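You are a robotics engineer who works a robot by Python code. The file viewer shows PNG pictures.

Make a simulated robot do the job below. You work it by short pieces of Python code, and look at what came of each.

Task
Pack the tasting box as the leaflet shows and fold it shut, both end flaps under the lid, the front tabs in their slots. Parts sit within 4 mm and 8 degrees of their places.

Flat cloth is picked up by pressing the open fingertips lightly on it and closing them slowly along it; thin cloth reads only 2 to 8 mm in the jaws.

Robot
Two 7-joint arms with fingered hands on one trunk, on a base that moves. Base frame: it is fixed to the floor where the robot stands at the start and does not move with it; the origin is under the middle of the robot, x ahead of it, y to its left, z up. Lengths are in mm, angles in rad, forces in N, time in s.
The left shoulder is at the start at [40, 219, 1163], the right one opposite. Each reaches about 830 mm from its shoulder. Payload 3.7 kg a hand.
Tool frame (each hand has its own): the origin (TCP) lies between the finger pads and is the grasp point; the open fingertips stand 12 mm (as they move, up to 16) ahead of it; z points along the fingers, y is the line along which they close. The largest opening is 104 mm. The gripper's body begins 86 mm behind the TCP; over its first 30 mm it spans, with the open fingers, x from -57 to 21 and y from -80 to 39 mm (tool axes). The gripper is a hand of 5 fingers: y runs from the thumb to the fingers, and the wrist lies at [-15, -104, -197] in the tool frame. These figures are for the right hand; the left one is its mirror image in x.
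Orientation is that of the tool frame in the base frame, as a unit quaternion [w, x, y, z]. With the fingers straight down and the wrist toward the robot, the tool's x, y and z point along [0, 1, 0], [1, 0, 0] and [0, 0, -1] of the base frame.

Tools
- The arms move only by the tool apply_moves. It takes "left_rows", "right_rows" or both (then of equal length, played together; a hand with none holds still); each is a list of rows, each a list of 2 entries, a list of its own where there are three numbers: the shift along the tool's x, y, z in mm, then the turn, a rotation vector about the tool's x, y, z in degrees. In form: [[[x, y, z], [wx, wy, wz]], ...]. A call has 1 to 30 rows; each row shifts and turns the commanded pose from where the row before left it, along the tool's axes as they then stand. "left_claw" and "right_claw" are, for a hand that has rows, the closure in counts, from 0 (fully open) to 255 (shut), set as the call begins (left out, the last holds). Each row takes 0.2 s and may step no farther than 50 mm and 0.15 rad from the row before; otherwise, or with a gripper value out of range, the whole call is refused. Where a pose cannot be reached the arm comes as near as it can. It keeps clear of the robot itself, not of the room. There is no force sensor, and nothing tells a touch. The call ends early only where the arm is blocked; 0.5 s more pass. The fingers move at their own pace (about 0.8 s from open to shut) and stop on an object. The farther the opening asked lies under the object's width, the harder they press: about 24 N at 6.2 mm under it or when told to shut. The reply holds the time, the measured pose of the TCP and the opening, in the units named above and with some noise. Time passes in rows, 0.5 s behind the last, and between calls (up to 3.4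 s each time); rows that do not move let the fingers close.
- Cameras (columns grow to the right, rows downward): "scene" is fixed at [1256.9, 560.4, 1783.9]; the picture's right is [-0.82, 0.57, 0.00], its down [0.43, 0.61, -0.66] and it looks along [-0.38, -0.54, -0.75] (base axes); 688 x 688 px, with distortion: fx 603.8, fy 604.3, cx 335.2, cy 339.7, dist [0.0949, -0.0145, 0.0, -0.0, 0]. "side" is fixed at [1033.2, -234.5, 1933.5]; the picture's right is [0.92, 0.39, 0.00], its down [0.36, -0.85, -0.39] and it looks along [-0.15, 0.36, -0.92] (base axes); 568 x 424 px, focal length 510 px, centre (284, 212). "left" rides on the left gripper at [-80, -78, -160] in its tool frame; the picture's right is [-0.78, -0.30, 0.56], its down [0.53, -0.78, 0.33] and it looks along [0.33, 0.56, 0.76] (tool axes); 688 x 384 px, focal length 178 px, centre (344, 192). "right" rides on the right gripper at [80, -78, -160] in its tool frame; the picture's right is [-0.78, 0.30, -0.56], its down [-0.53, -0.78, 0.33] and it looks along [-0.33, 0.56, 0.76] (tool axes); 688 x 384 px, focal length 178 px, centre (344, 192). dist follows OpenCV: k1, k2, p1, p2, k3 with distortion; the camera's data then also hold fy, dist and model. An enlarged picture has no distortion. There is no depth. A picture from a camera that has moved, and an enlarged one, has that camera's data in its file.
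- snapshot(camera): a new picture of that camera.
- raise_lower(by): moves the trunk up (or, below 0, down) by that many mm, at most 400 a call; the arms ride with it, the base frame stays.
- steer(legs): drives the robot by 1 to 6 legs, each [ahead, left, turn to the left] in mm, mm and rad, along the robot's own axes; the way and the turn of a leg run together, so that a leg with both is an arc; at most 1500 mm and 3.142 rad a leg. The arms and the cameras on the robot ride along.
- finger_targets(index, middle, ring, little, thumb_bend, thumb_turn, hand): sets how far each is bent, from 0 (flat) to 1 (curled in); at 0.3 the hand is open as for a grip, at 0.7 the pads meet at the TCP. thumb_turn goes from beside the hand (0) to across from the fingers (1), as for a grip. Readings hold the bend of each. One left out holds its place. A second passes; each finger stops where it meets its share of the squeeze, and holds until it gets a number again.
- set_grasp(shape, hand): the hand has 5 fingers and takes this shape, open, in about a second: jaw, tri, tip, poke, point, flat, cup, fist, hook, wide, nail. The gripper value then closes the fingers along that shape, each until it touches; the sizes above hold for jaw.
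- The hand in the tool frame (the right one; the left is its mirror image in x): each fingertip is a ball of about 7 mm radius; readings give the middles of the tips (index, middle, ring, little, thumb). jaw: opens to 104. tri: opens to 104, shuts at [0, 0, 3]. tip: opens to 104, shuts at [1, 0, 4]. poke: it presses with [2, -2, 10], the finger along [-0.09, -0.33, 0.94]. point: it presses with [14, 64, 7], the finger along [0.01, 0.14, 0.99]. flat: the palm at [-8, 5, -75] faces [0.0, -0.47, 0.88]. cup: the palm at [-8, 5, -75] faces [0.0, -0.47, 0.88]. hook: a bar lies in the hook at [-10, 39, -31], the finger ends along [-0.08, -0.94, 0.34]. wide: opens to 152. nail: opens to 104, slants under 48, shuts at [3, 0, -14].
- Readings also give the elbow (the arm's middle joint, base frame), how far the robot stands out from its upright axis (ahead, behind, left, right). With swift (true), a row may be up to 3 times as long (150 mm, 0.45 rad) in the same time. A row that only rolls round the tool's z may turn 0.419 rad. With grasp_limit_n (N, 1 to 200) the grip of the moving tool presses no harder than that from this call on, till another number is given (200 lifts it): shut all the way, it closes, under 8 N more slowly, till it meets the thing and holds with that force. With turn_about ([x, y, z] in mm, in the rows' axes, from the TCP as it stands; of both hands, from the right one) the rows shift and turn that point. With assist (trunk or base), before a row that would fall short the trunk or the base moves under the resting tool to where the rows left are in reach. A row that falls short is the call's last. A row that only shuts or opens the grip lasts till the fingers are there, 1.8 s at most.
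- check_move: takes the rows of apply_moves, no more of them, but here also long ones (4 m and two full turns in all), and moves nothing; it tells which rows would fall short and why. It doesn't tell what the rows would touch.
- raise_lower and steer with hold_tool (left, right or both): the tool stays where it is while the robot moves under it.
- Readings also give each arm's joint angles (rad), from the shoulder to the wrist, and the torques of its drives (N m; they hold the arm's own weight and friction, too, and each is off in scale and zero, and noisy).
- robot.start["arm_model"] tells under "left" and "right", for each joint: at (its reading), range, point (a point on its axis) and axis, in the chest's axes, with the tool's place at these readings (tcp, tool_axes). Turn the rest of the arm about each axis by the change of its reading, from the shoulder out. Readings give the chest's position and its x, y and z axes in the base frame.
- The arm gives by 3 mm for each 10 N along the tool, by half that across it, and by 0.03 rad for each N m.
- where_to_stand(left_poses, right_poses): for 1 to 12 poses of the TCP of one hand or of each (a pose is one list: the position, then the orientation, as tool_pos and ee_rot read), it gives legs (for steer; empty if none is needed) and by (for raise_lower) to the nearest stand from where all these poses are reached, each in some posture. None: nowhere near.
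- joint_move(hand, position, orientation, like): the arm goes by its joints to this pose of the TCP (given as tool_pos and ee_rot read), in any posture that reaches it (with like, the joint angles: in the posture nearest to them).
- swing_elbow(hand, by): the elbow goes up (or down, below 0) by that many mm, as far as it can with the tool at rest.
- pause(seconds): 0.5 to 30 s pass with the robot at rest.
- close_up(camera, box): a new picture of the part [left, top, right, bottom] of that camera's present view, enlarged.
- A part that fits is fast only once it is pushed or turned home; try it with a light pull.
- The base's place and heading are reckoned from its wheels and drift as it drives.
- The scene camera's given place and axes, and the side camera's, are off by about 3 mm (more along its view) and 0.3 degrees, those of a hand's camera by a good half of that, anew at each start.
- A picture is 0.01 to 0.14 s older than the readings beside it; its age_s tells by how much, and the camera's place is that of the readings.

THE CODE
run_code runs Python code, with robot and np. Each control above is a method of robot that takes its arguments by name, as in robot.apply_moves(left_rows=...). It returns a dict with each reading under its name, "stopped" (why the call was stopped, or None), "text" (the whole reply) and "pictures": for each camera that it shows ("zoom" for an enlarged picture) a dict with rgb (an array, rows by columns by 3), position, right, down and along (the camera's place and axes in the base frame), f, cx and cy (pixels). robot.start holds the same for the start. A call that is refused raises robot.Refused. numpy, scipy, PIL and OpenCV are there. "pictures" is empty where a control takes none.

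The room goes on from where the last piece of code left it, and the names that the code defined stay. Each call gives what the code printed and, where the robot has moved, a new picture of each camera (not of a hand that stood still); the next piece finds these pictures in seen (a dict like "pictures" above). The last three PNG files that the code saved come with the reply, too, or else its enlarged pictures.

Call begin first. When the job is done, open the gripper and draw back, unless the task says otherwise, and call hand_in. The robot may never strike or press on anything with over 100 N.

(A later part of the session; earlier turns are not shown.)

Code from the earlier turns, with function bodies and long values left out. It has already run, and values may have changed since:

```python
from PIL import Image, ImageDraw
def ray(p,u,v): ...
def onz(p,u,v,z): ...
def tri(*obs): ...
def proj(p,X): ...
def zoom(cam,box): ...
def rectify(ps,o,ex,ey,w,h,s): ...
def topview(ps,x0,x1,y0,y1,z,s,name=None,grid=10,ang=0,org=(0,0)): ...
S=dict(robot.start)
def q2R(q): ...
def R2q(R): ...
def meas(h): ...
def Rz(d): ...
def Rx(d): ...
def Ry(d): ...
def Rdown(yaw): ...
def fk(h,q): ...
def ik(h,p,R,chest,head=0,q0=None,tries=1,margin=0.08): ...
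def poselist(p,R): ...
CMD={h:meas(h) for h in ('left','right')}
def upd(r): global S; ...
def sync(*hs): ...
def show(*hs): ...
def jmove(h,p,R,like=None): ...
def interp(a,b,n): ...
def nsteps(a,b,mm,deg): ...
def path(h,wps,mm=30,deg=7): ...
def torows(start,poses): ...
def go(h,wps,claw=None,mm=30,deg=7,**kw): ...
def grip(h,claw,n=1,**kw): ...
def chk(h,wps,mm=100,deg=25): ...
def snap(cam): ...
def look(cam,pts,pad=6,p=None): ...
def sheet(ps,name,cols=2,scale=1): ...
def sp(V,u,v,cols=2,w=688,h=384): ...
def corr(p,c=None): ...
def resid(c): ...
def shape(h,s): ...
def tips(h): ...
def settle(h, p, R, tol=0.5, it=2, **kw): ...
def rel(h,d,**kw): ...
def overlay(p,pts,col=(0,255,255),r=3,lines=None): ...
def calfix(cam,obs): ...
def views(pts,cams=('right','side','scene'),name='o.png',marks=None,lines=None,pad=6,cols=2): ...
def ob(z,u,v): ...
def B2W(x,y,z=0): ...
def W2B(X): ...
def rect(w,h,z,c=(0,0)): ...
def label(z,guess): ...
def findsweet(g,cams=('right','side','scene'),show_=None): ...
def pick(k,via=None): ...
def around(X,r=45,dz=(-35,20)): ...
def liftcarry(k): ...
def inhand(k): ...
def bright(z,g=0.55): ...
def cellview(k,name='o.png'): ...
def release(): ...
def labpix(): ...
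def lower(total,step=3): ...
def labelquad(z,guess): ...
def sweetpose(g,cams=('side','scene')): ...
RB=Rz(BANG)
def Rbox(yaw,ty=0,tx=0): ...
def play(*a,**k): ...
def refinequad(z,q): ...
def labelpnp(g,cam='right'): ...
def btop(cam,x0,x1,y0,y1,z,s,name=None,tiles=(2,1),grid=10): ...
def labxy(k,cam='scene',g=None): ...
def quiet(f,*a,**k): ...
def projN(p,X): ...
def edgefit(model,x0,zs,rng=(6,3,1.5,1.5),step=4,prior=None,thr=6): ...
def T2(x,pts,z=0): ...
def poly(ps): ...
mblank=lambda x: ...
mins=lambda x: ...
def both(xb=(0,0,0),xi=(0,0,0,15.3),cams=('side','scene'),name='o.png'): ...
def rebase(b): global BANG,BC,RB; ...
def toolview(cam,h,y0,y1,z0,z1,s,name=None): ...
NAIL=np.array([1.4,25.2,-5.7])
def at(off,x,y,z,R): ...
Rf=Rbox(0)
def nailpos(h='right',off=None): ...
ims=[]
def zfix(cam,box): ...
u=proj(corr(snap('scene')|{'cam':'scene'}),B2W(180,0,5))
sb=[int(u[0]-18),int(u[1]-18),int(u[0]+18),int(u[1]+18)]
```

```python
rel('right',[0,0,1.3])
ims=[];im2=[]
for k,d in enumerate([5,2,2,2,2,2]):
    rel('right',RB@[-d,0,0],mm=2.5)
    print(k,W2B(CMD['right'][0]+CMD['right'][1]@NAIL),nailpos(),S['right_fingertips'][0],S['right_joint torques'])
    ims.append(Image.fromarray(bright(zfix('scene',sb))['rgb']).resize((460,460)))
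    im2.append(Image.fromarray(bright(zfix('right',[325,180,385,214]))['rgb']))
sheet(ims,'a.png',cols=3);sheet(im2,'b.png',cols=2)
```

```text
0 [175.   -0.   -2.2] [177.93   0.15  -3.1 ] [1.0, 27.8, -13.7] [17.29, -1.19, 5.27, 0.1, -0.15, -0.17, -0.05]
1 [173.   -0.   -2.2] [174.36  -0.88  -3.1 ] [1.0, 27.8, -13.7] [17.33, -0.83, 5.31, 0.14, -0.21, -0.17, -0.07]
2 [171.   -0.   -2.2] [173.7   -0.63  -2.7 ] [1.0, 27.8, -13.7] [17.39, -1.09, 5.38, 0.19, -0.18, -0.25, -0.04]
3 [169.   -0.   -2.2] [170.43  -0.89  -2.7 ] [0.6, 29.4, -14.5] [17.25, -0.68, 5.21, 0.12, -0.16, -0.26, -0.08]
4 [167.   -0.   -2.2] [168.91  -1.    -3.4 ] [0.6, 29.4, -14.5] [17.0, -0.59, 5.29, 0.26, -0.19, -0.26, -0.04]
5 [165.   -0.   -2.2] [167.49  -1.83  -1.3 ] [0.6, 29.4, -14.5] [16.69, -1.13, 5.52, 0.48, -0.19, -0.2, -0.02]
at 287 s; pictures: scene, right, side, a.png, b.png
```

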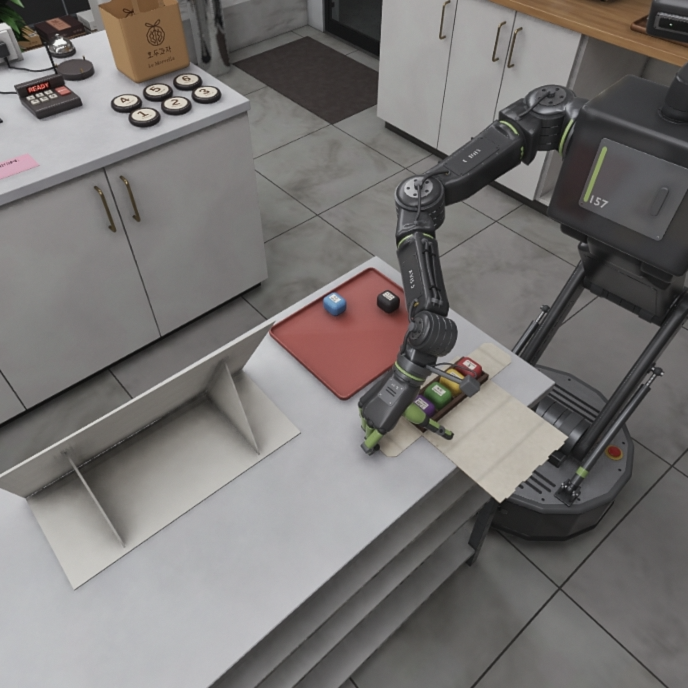

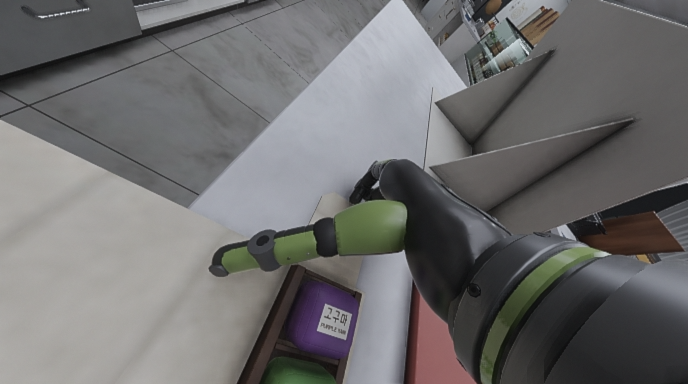

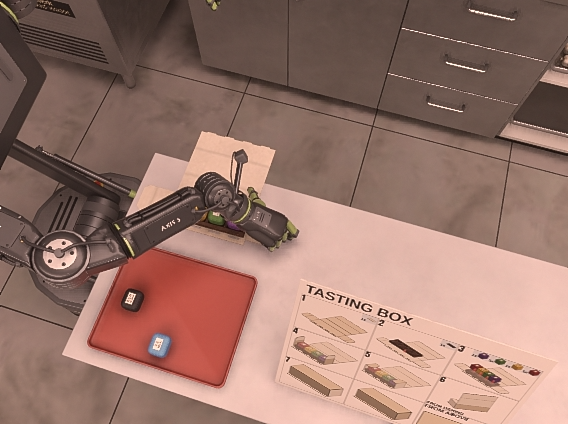

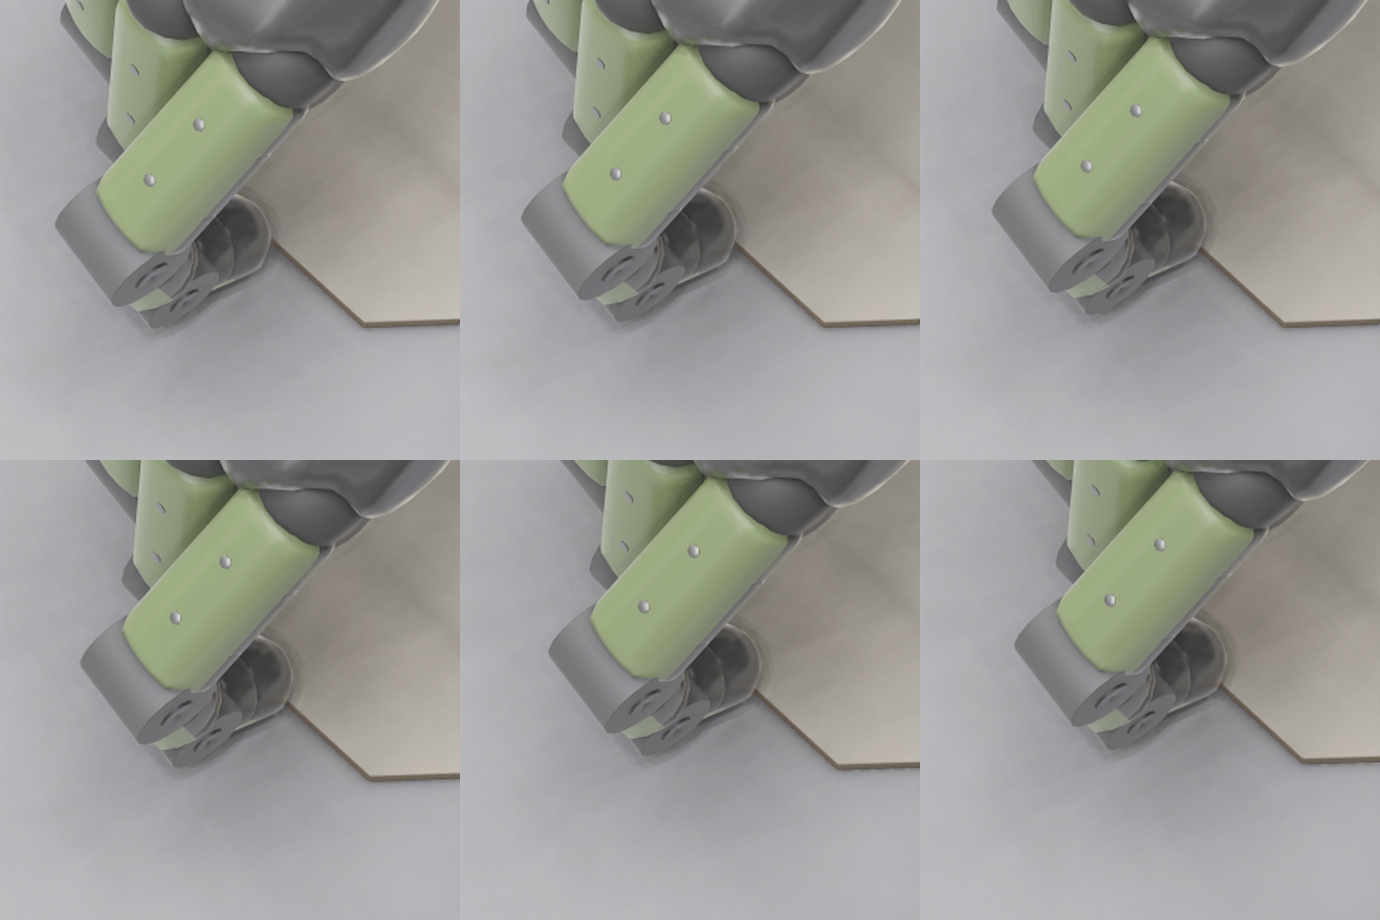

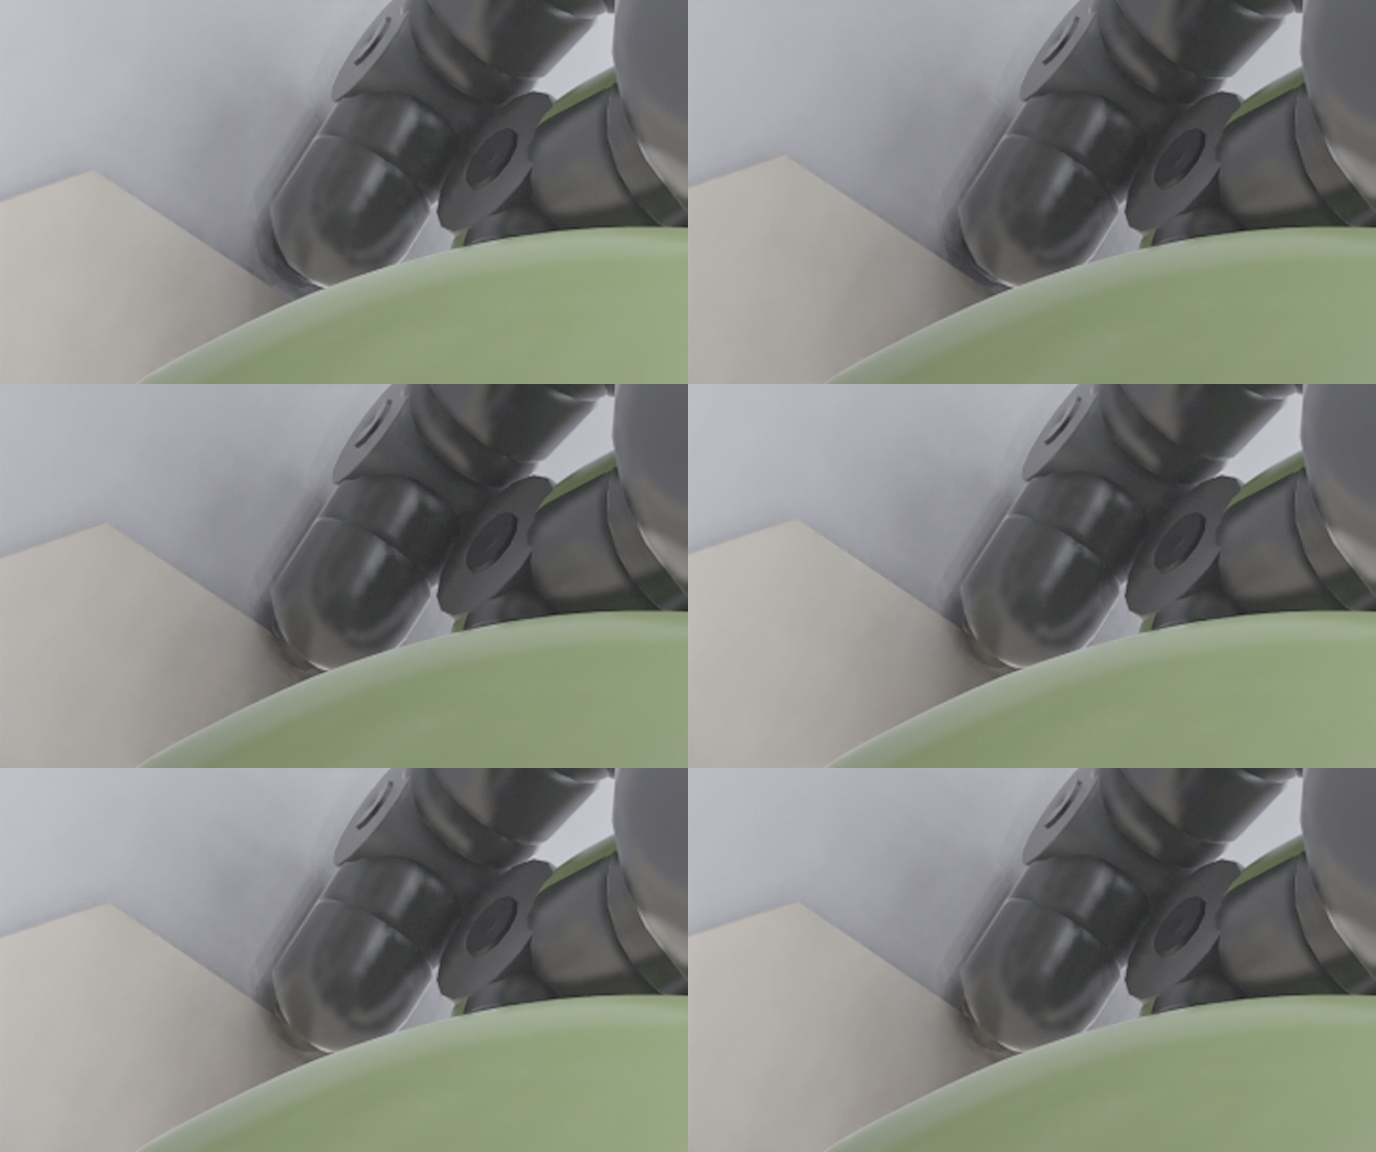

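```python
ims=[];im2=[]
u=proj(corr(snap('scene')|{'cam':'scene'}),B2W(160,5,5));sb=[int(u[0]-28),int(u[1]-28),int(u[0]+28),int(u[1]+28)]
for k,(dx,dz) in enumerate([(0.5,2),(1,3),(1,4)]):
    rel('right',RB@[-dx,0,dz],mm=1.5)
    print(k,W2B(CMD['right'][0]+CMD['right'][1]@NAIL),nailpos(),S['right_fingertips'][0],S['right_joint torques'])
    ims.append(Image.fromarray(bright(zfix('scene',sb))['rgb']).resize((460,460)))
    im2.append(Image.fromarray(bright(zfix('right',[315,175,395,220]))['rgb']).resize((460,257)))
sheet(ims+im2,'a.png',cols=3)
```

```text
0 [164.5  -0.   -0.2] [165.53  -2.37  -1.9 ] [1.3, 29.0, -13.8] [19.72, -0.89, 6.4, 0.55, -0.6, 0.1, 0.05]
1 [163.5  -0.    2.8] [164.08  -1.92   1.5 ] [1.3, 29.0, -13.8] [19.67, -1.17, 6.53, 0.4, -0.59, 0.08, 0.07]
2 [162.5  -0.    6.8] [164.2   -1.61   5.26] [1.3, 29.0, -13.8] [19.05, -1.35, 6.33, -0.04, -0.53, 0.16, -0.05]
at 289 s; pictures: scene, right, side, a.png
```

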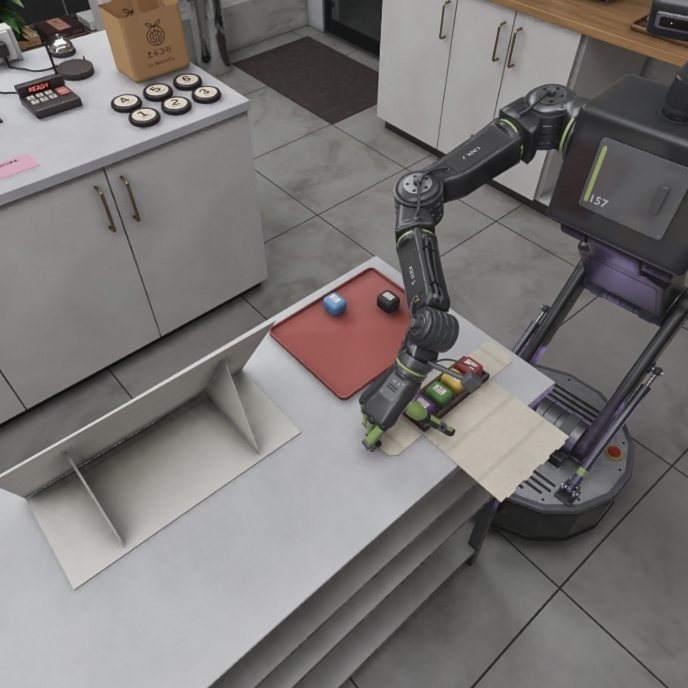

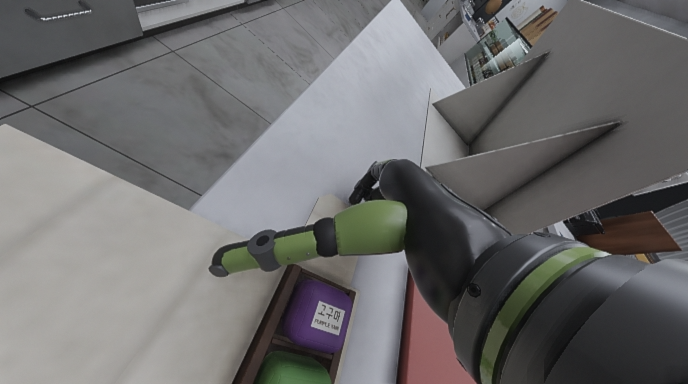

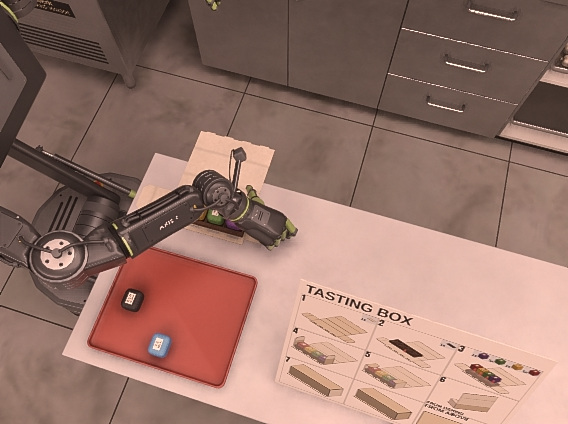

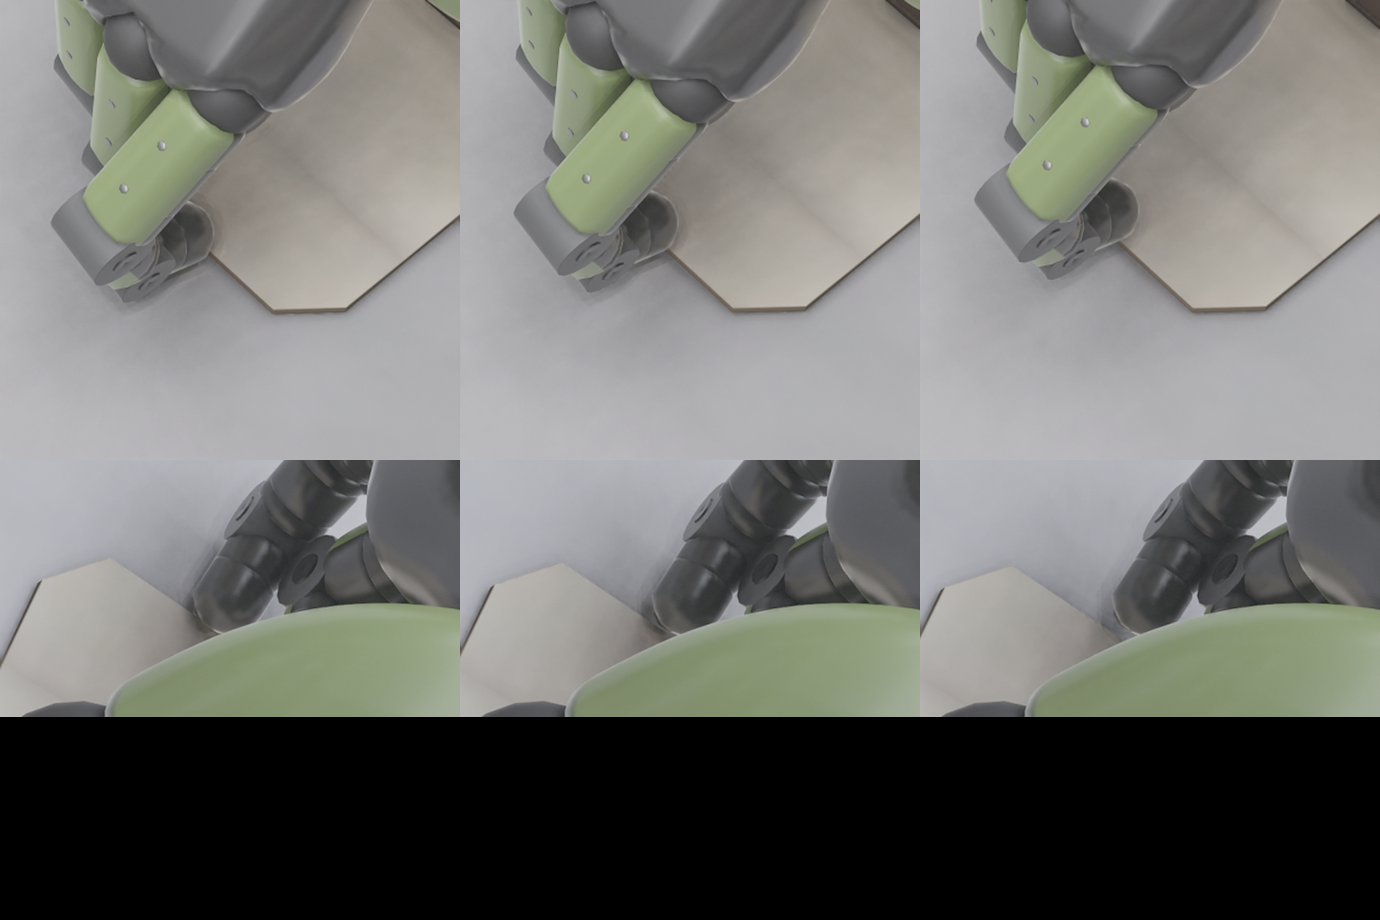

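```python
go('right',[at(NAIL,178,0,8,Rf)])
b,i=both((-6,0,0),(-6,0,0,16));rebase(b)
shape('left','poke');print(S['left_fingertips'])
sync('left')
POKE={'left':np.array([-2,-2,10.]),'right':np.array([2,-2,10.])}
Rl=Rbox(-90)
go('left',[at(POKE['left'],-150,120,200,Rbox(-50)),at(POKE['left'],-150,0,80,Rl),at(POKE['left'],-150,0,12,Rl)+(12,)]);show('left')
V=views(around(B2W(-150,0,5),45,(-8,40)),cams=('left','side','scene'),marks=tips('left')[:1],lines=[list(s) for s in mblank((0,0,0))])
```

```text
blank [-7.69  0.48 -0.38] 0.77 insert [-7.22  0.44 -0.12 15.48] 0.73 rel [ 0.46 -0.03] 0.26
box frame [695.96 108.54 852.  ] 6.756977287532664
[[-0.8, 7.6, 4.7], [9.4, -3.7, -40.9], [25.4, -7.1, -50.1], [39.5, -9.4, -56.1], [-9.9, 1.7, -39.2]]
left [547.9  89.6 872.3] err [-1.3  0.5 -1.7] [ 0.1 -0.1  0.1] w 0.2 q [1.07, 0.445, -1.297, 1.92, 1.323, -1.131, -0.279] el [424.8, 454.8, 1028.8]
at 296 s; pictures: scene, right, left, side, o.png
```

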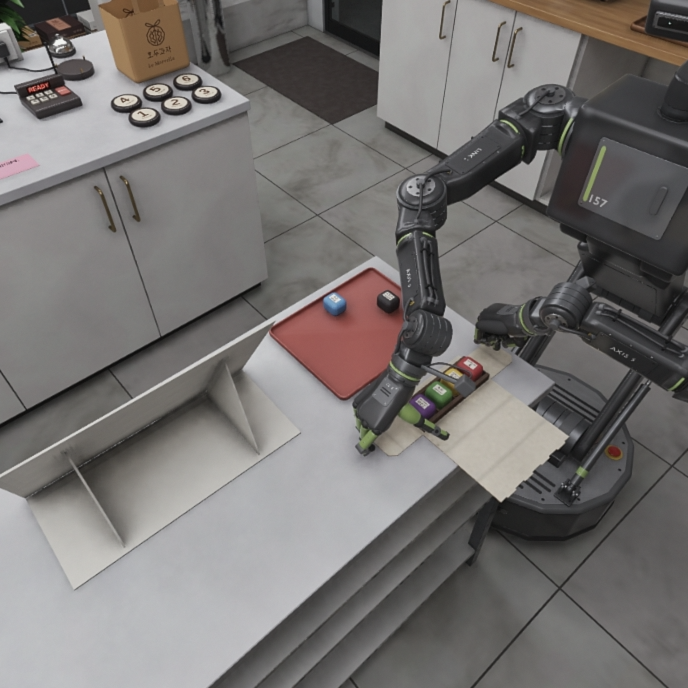

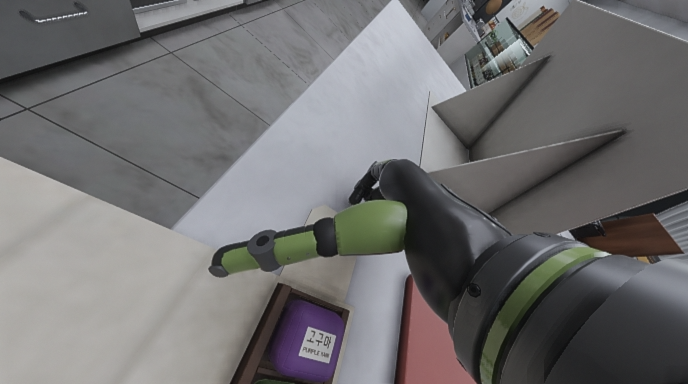

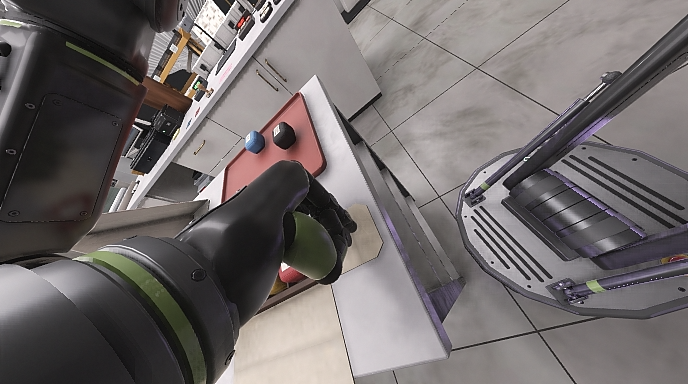

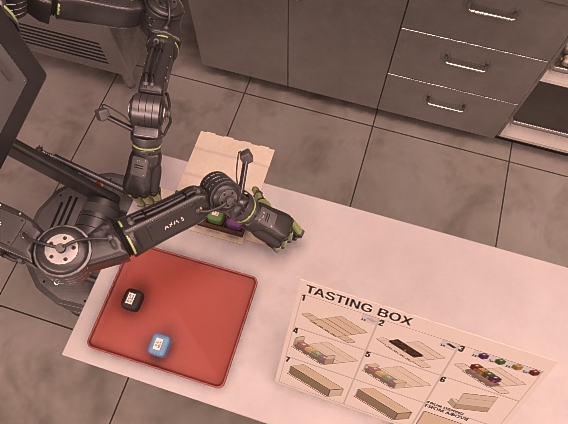

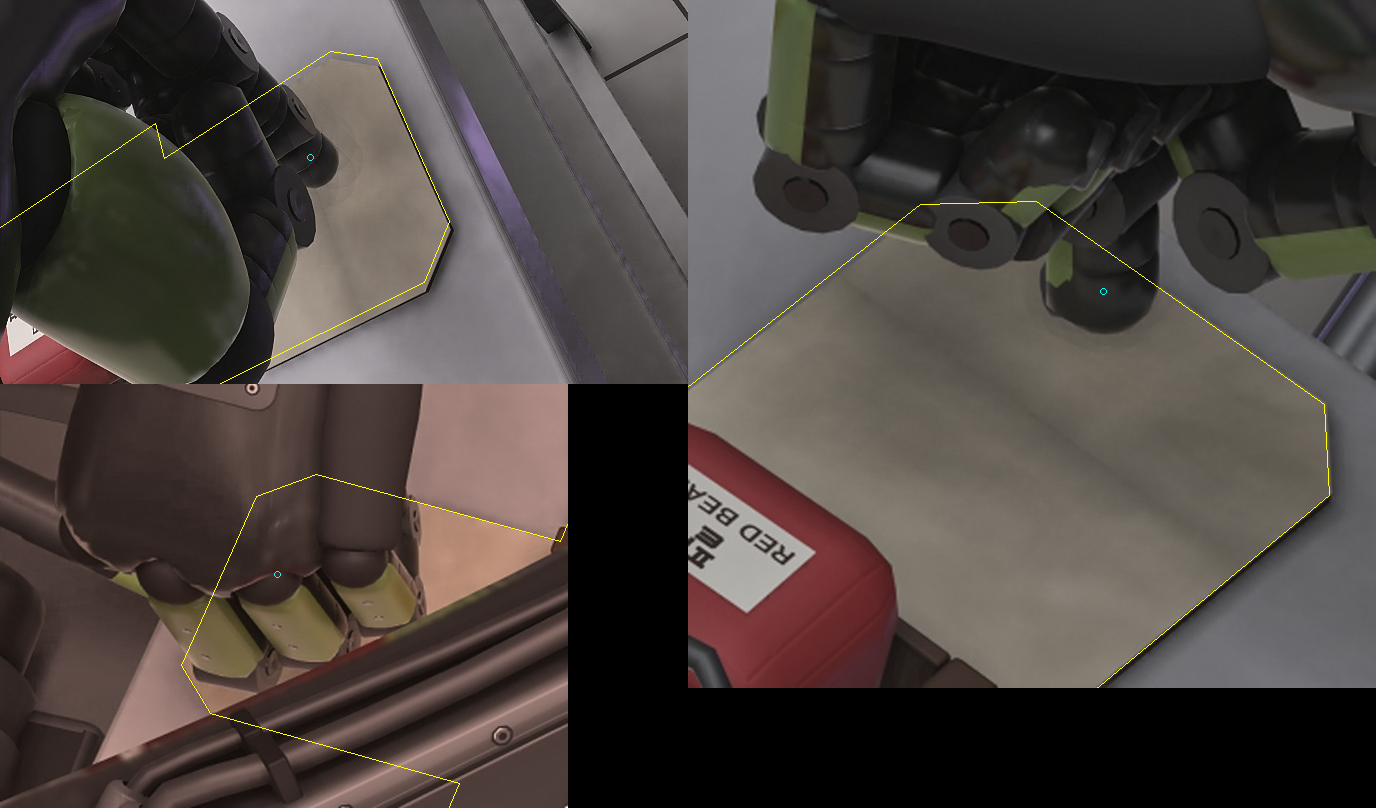

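```python
LP=np.array([-0.8,7.6,11.7])
go('left',[at(LP,-147,0,5,Rl)])
def tq(h): return np.array(S[h+'_joint torques'])
def jac(h):
    q=np.array(S[h+'_joint angles']);C=np.array(S['chest axes']).T;J=[]
    p0,R0,_=fk(h,q)
    for i in range(7):
        d=q.copy();d[i]+=1e-4;J.append(C@(fk(h,d)[0]-p0)/1e-4/1000)
    return np.array(J)
def force(h,t0):
    # force of the room on the hand, box axes
    w=np.array([1,1,1.5,1.5,3,3,3])[:,None]
    return RB.T@np.linalg.lstsq(jac(h)*w,-(tq(h)-t0)*w[:,0],rcond=None)[0]
t0=tq('left')
for k in range(8):
    rel('left',[0,0,-1.5]);f=force('left',t0);print(W2B(CMD['left'][0]+CMD['left'][1]@LP),nailpos('left',LP),f,S['left_fingertips'][0])
    if f[2]>7: break
```

```text
[-147.     0.     3.5] [-147.52    0.3     3.98] [ 0.02 -0.12 -0.11] [-2.8, -0.8, 2.7]
[-147.    0.    2.] [-148.29   -1.12    0.68] [ 0.12 -0.75 -0.71] [-2.8, -0.8, 2.7]
[-147.     0.     0.5] [-146.56   -1.02   -1.32] [ 0.68 -1.52 -1.2 ] [-2.8, -0.8, 2.7]
[-147.    0.   -1.] [-146.82   -1.52   -1.1 ] [-0.44 -0.4   1.54] [-2.1, -0.9, 2.6]
[-147.     0.    -2.5] [-146.64   -1.44   -1.1 ] [-1.25 -0.75  2.77] [-2.1, -0.9, 2.6]
[-147.    0.   -4.] [-147.59   -1.25   -1.39] [-1.18 -1.01  7.42] [-2.1, -0.9, 2.6]
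at 300 s; pictures: scene, left, side
```

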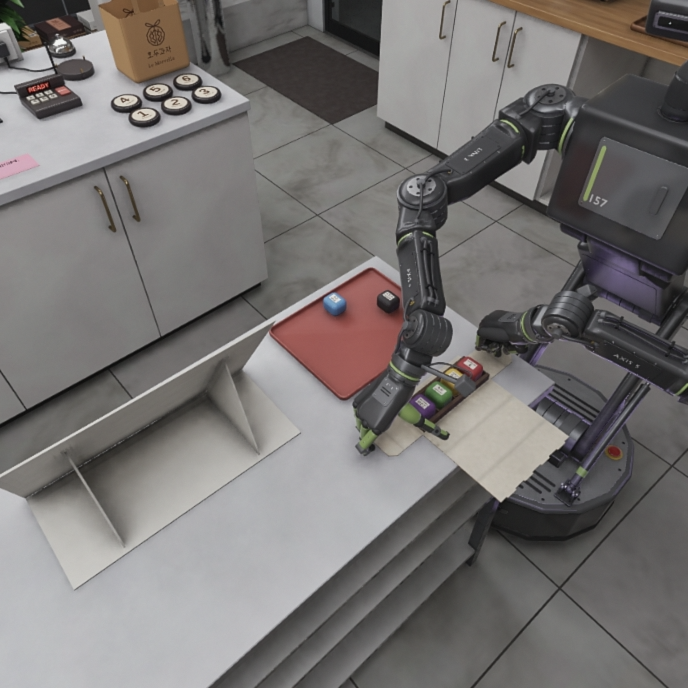

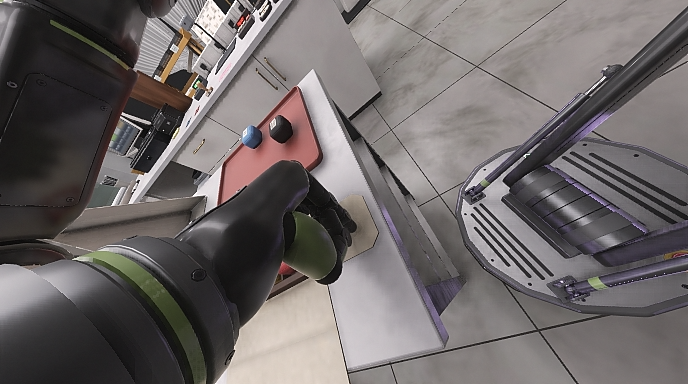

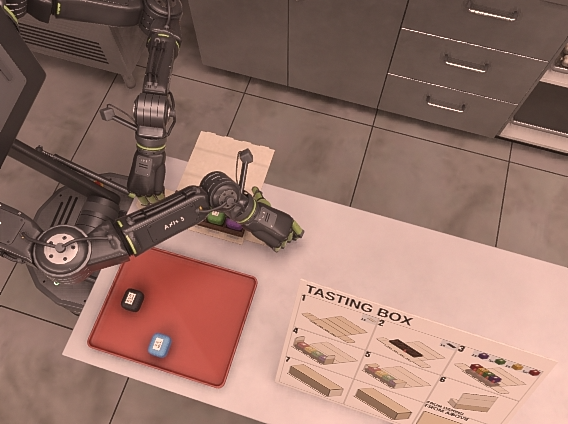

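```python
rel('left',[0,0,-0.8])
go('right',[at(NAIL,177,0,3,Rf)]);tr0=tq('right')
go('right',[at(NAIL,176,0,-1.6,Rf)+(2,)]);print(force('right',tr0))
u=proj(corr(snap('scene')|{'cam':'scene'}),B2W(160,5,5));sb=[int(u[0]-28),int(u[1]-28),int(u[0]+28),int(u[1]+28)]
ims=[];im2=[]
def step(x,z,mm=1.5):
    go('right',[at(NAIL,x,0,z,Rf)+(mm,)]);print(x,z,nailpos(),force('right',tr0),S['right_fingertips'][0])
    ims.append(Image.fromarray(bright(zfix('scene',sb))['rgb']).resize((460,460)))
    im2.append(Image.fromarray(bright(zfix('right',[315,175,395,220]))['rgb']).resize((460,257)))
for x,z in [(170,-1.6),(168,-1.6),(166.5,-1.4),(166.5,1),(166.5,3.5),(166.5,7)]: step(x,z)
sheet(ims,'a.png',cols=3);sheet(im2,'b.png',cols=3)
```

```text
[ 0.56 -0.3   1.54]
170 -1.6 [172.01  -0.81  -2.37] [2.77 0.8  1.89] [1.5, 30.3, -14.6]
168 -1.6 [170.24  -1.3   -1.87] [4.09 0.86 1.49] [1.7, 30.1, -13.1]
166.5 -1.4 [169.22  -0.58  -1.87] [4.47 0.65 1.46] [1.0, 32.0, -12.6]
166.5 1 [168.     0.03  -1.2 ] [ 3.62  0.49 -1.34] [0.6, 33.0, -13.3]
166.5 3.5 [167.33  -3.15   2.1 ] [ 3.03  0.55 -1.1 ] [0.6, 33.0, -13.3]
166.5 7 [168.45  -0.46   6.1 ] [ 1.79 -0.31 -0.86] [0.4, 32.2, -11.9]
at 310 s; pictures: scene, right, side, a.png, b.png
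```

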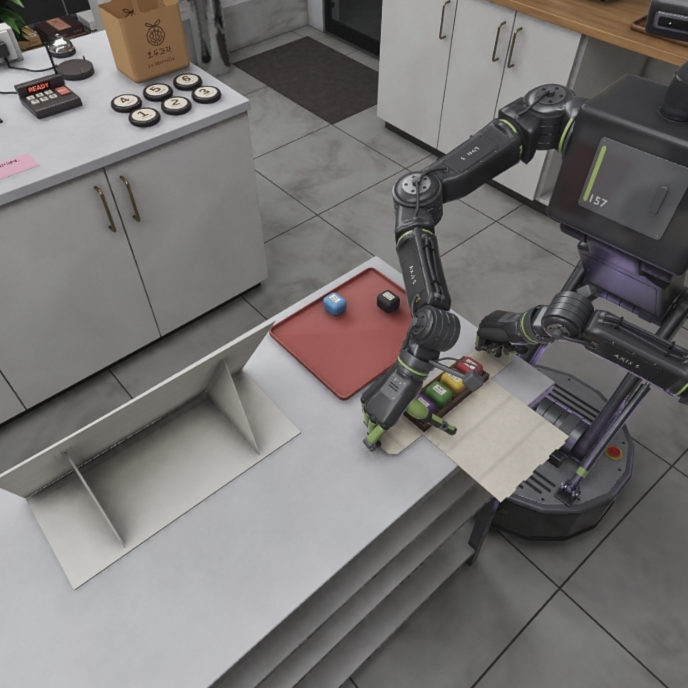

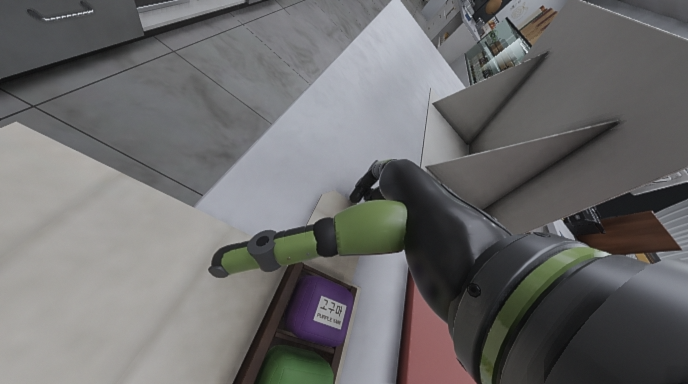

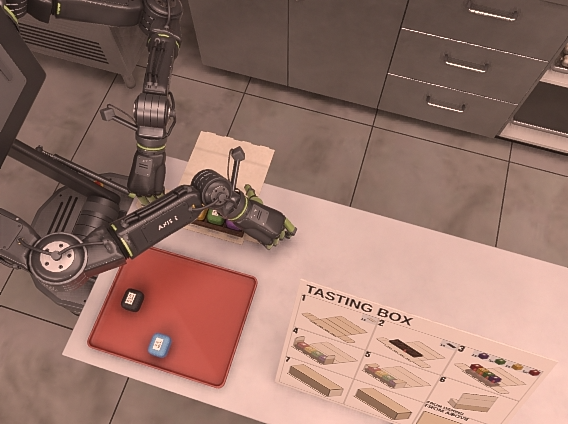

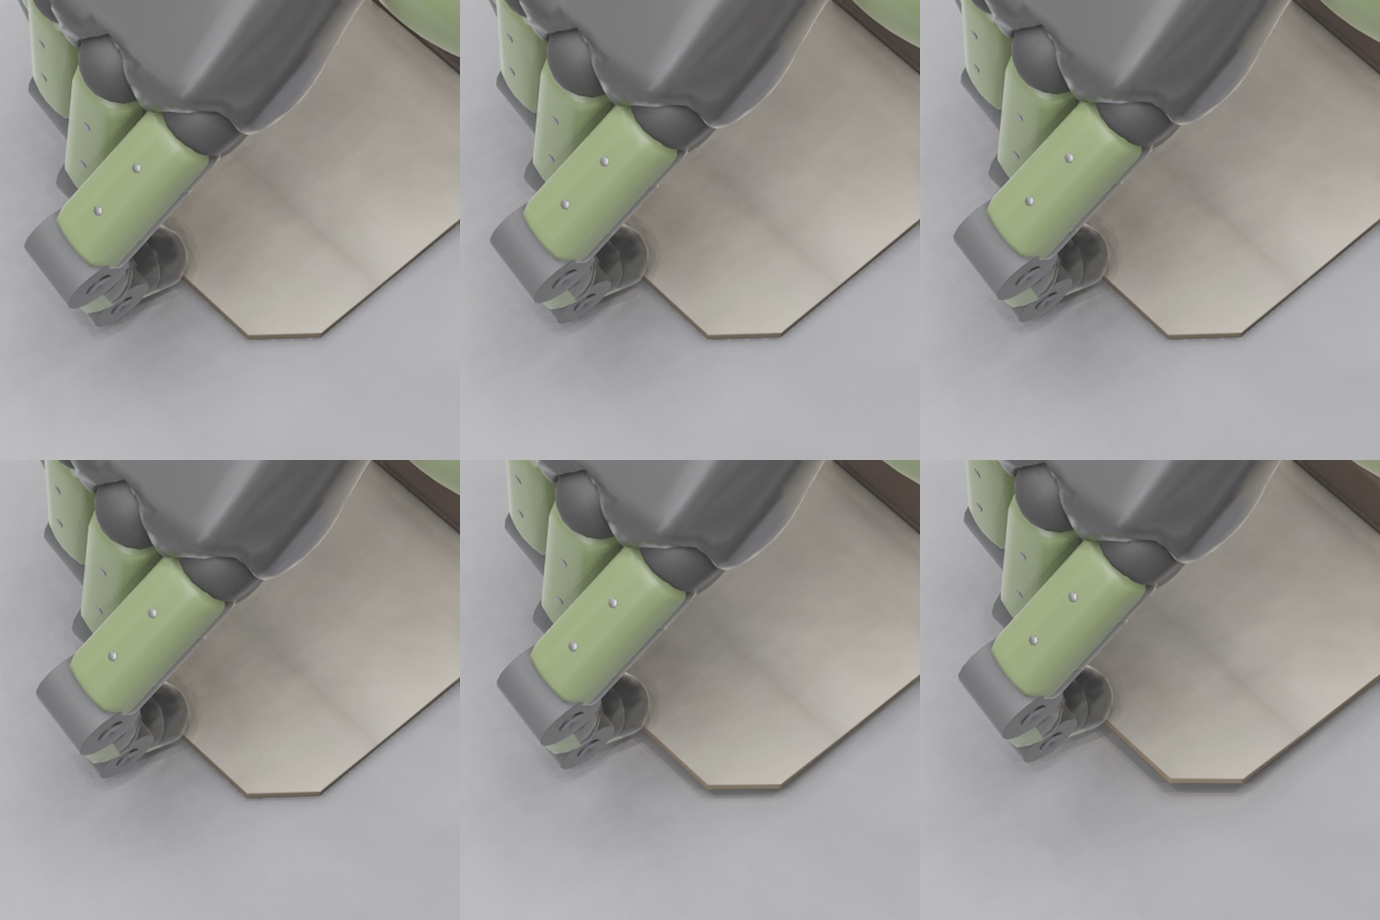

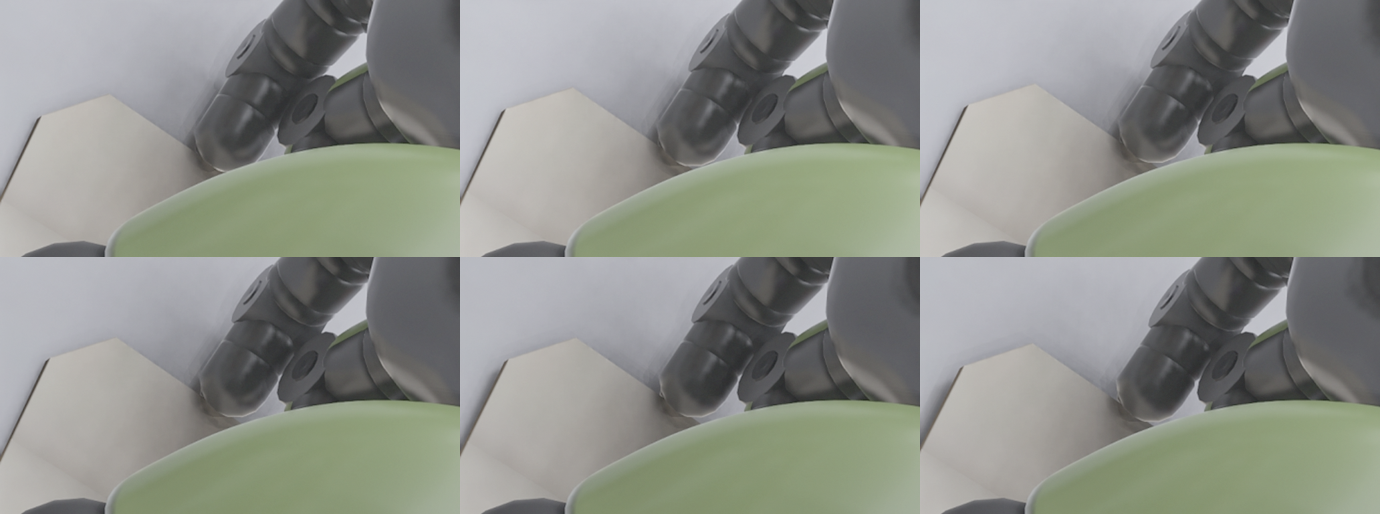

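```python
u=proj(corr(snap('scene')|{'cam':'scene'}),B2W(140,5,15));sb=[int(u[0]-36),int(u[1]-36),int(u[0]+36),int(u[1]+36)]
ims=[];im2=[]
for th in (10,16,23):
    r_=70.5;step(95.3+r_*np.cos(np.radians(th)),r_*np.sin(np.radians(th)),2)
sheet(ims+im2,'a.png',cols=3)
```

```text
164.72894658736067 12.242196525518589 [165.74  -0.3   10.53] [ 2.55  0.23 -0.35] [0.2, 34.3, -12.3]
163.06894956365147 19.43243358509844 [164.3   -0.57  18.53] [ 2.53  0.03 -0.27] [1.1, 33.8, -11.4]
160.19559216839704 27.5465445584938 [159.77  -2.15  25.17] [-1.05  0.02  0.51] [1.3, 32.6, -11.4]
at 313 s; pictures: scene, right, side, a.png
```

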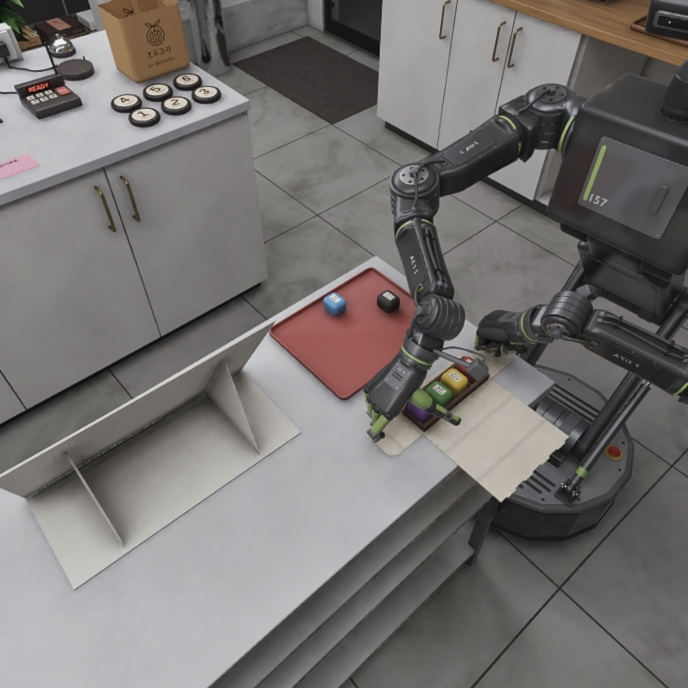

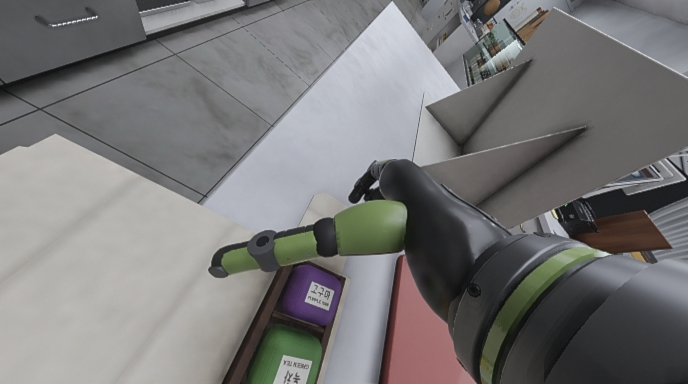

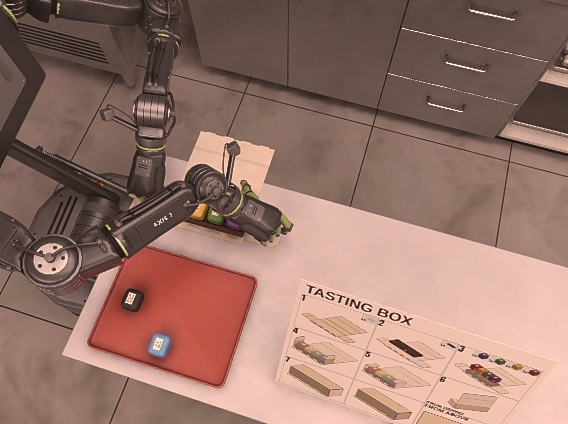

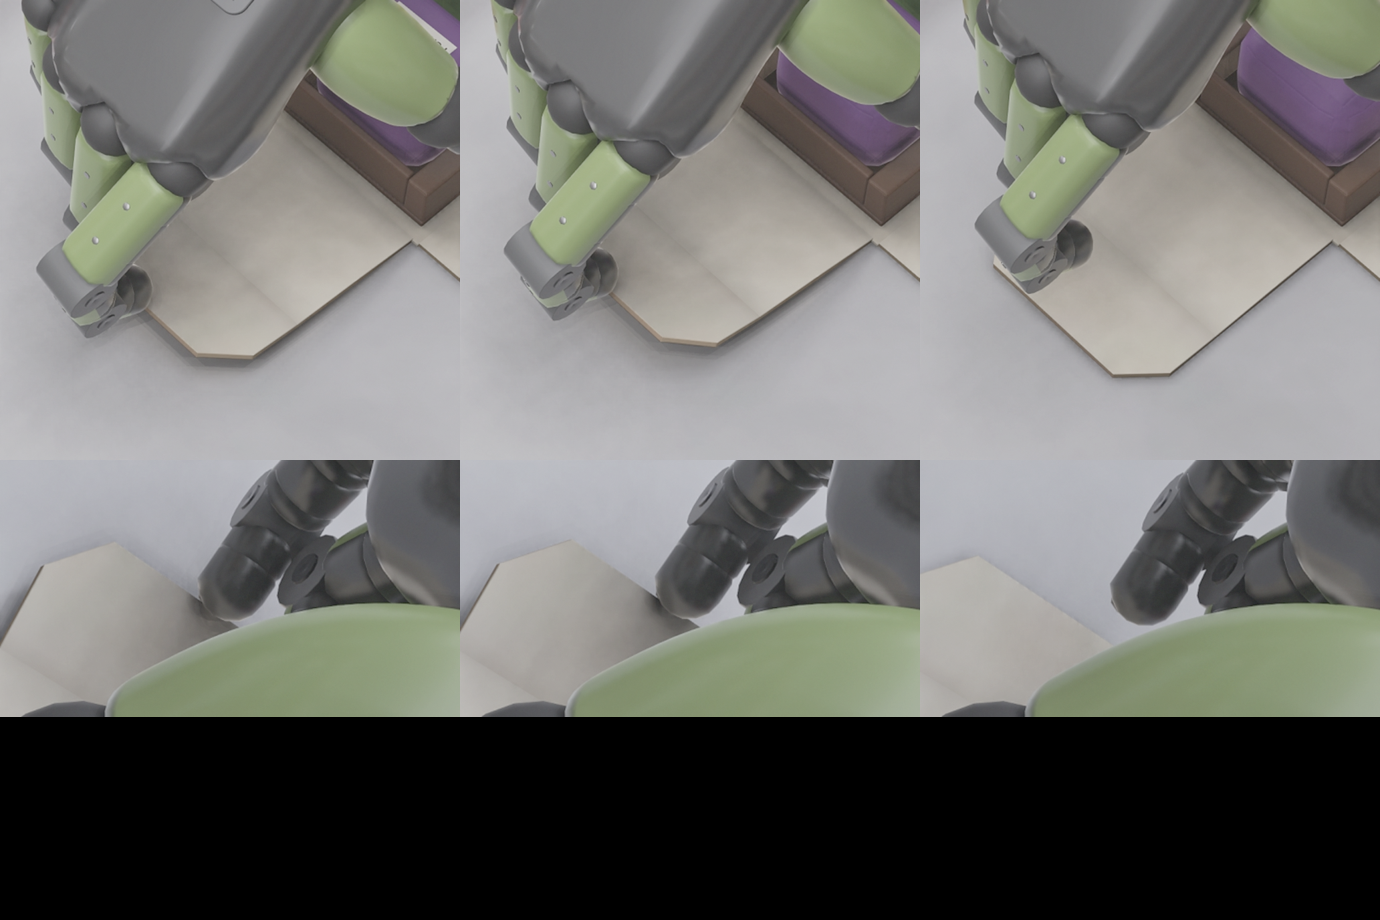

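```python
print('stand corner',W2B(onz(corr(snap('scene')|{'cam':'scene'}),300,432,852)))
go('right',[at(NAIL,180,5,45,Rf)])
for m in (0.7,0.6,0.5,0.3,0.15,0.0):
    upd(robot.finger_targets(middle=m,hand='right'));upd(robot.pause(seconds=0.6));print(m,S['right_fingertips'][:2],S['right_bend'])
V=views(around(B2W(200,0,45),80,(-45,40)),cams=('right','side','scene'),marks=tips('right'))
```

```text
stand corner [ 257.76 -118.06    0.  ]
0.7 [[1.3, 32.6, -11.4], [-9.7, -3.5, -34.6]] [0.58, 0.86, 0.95, 0.96, 0.02, 0.42]
0.6 [[2.2, 33.4, -10.6], [-9.6, 5.3, -15.2]] [0.56, 0.76, 0.95, 0.96, 0.02, 0.42]
0.5 [[2.2, 33.4, -10.6], [-10.8, 24.1, -2.9]] [0.57, 0.6, 0.95, 0.96, 0.02, 0.42]
0.3 [[2.5, 31.9, -11.2], [-11.3, 54.0, 2.7]] [0.58, 0.34, 0.95, 0.96, 0.02, 0.42]
0.15 [[0.6, 32.6, -10.5], [-11.3, 78.3, -0.9]] [0.58, 0.19, 0.95, 0.96, 0.02, 0.42]
0.0 [[0.6, 32.6, -10.5], [-11.1, 101.2, -15.1]] [0.58, 0.04, 0.95, 0.96, 0.02, 0.42]
at 325 s; pictures: scene, right, side, o.png
```

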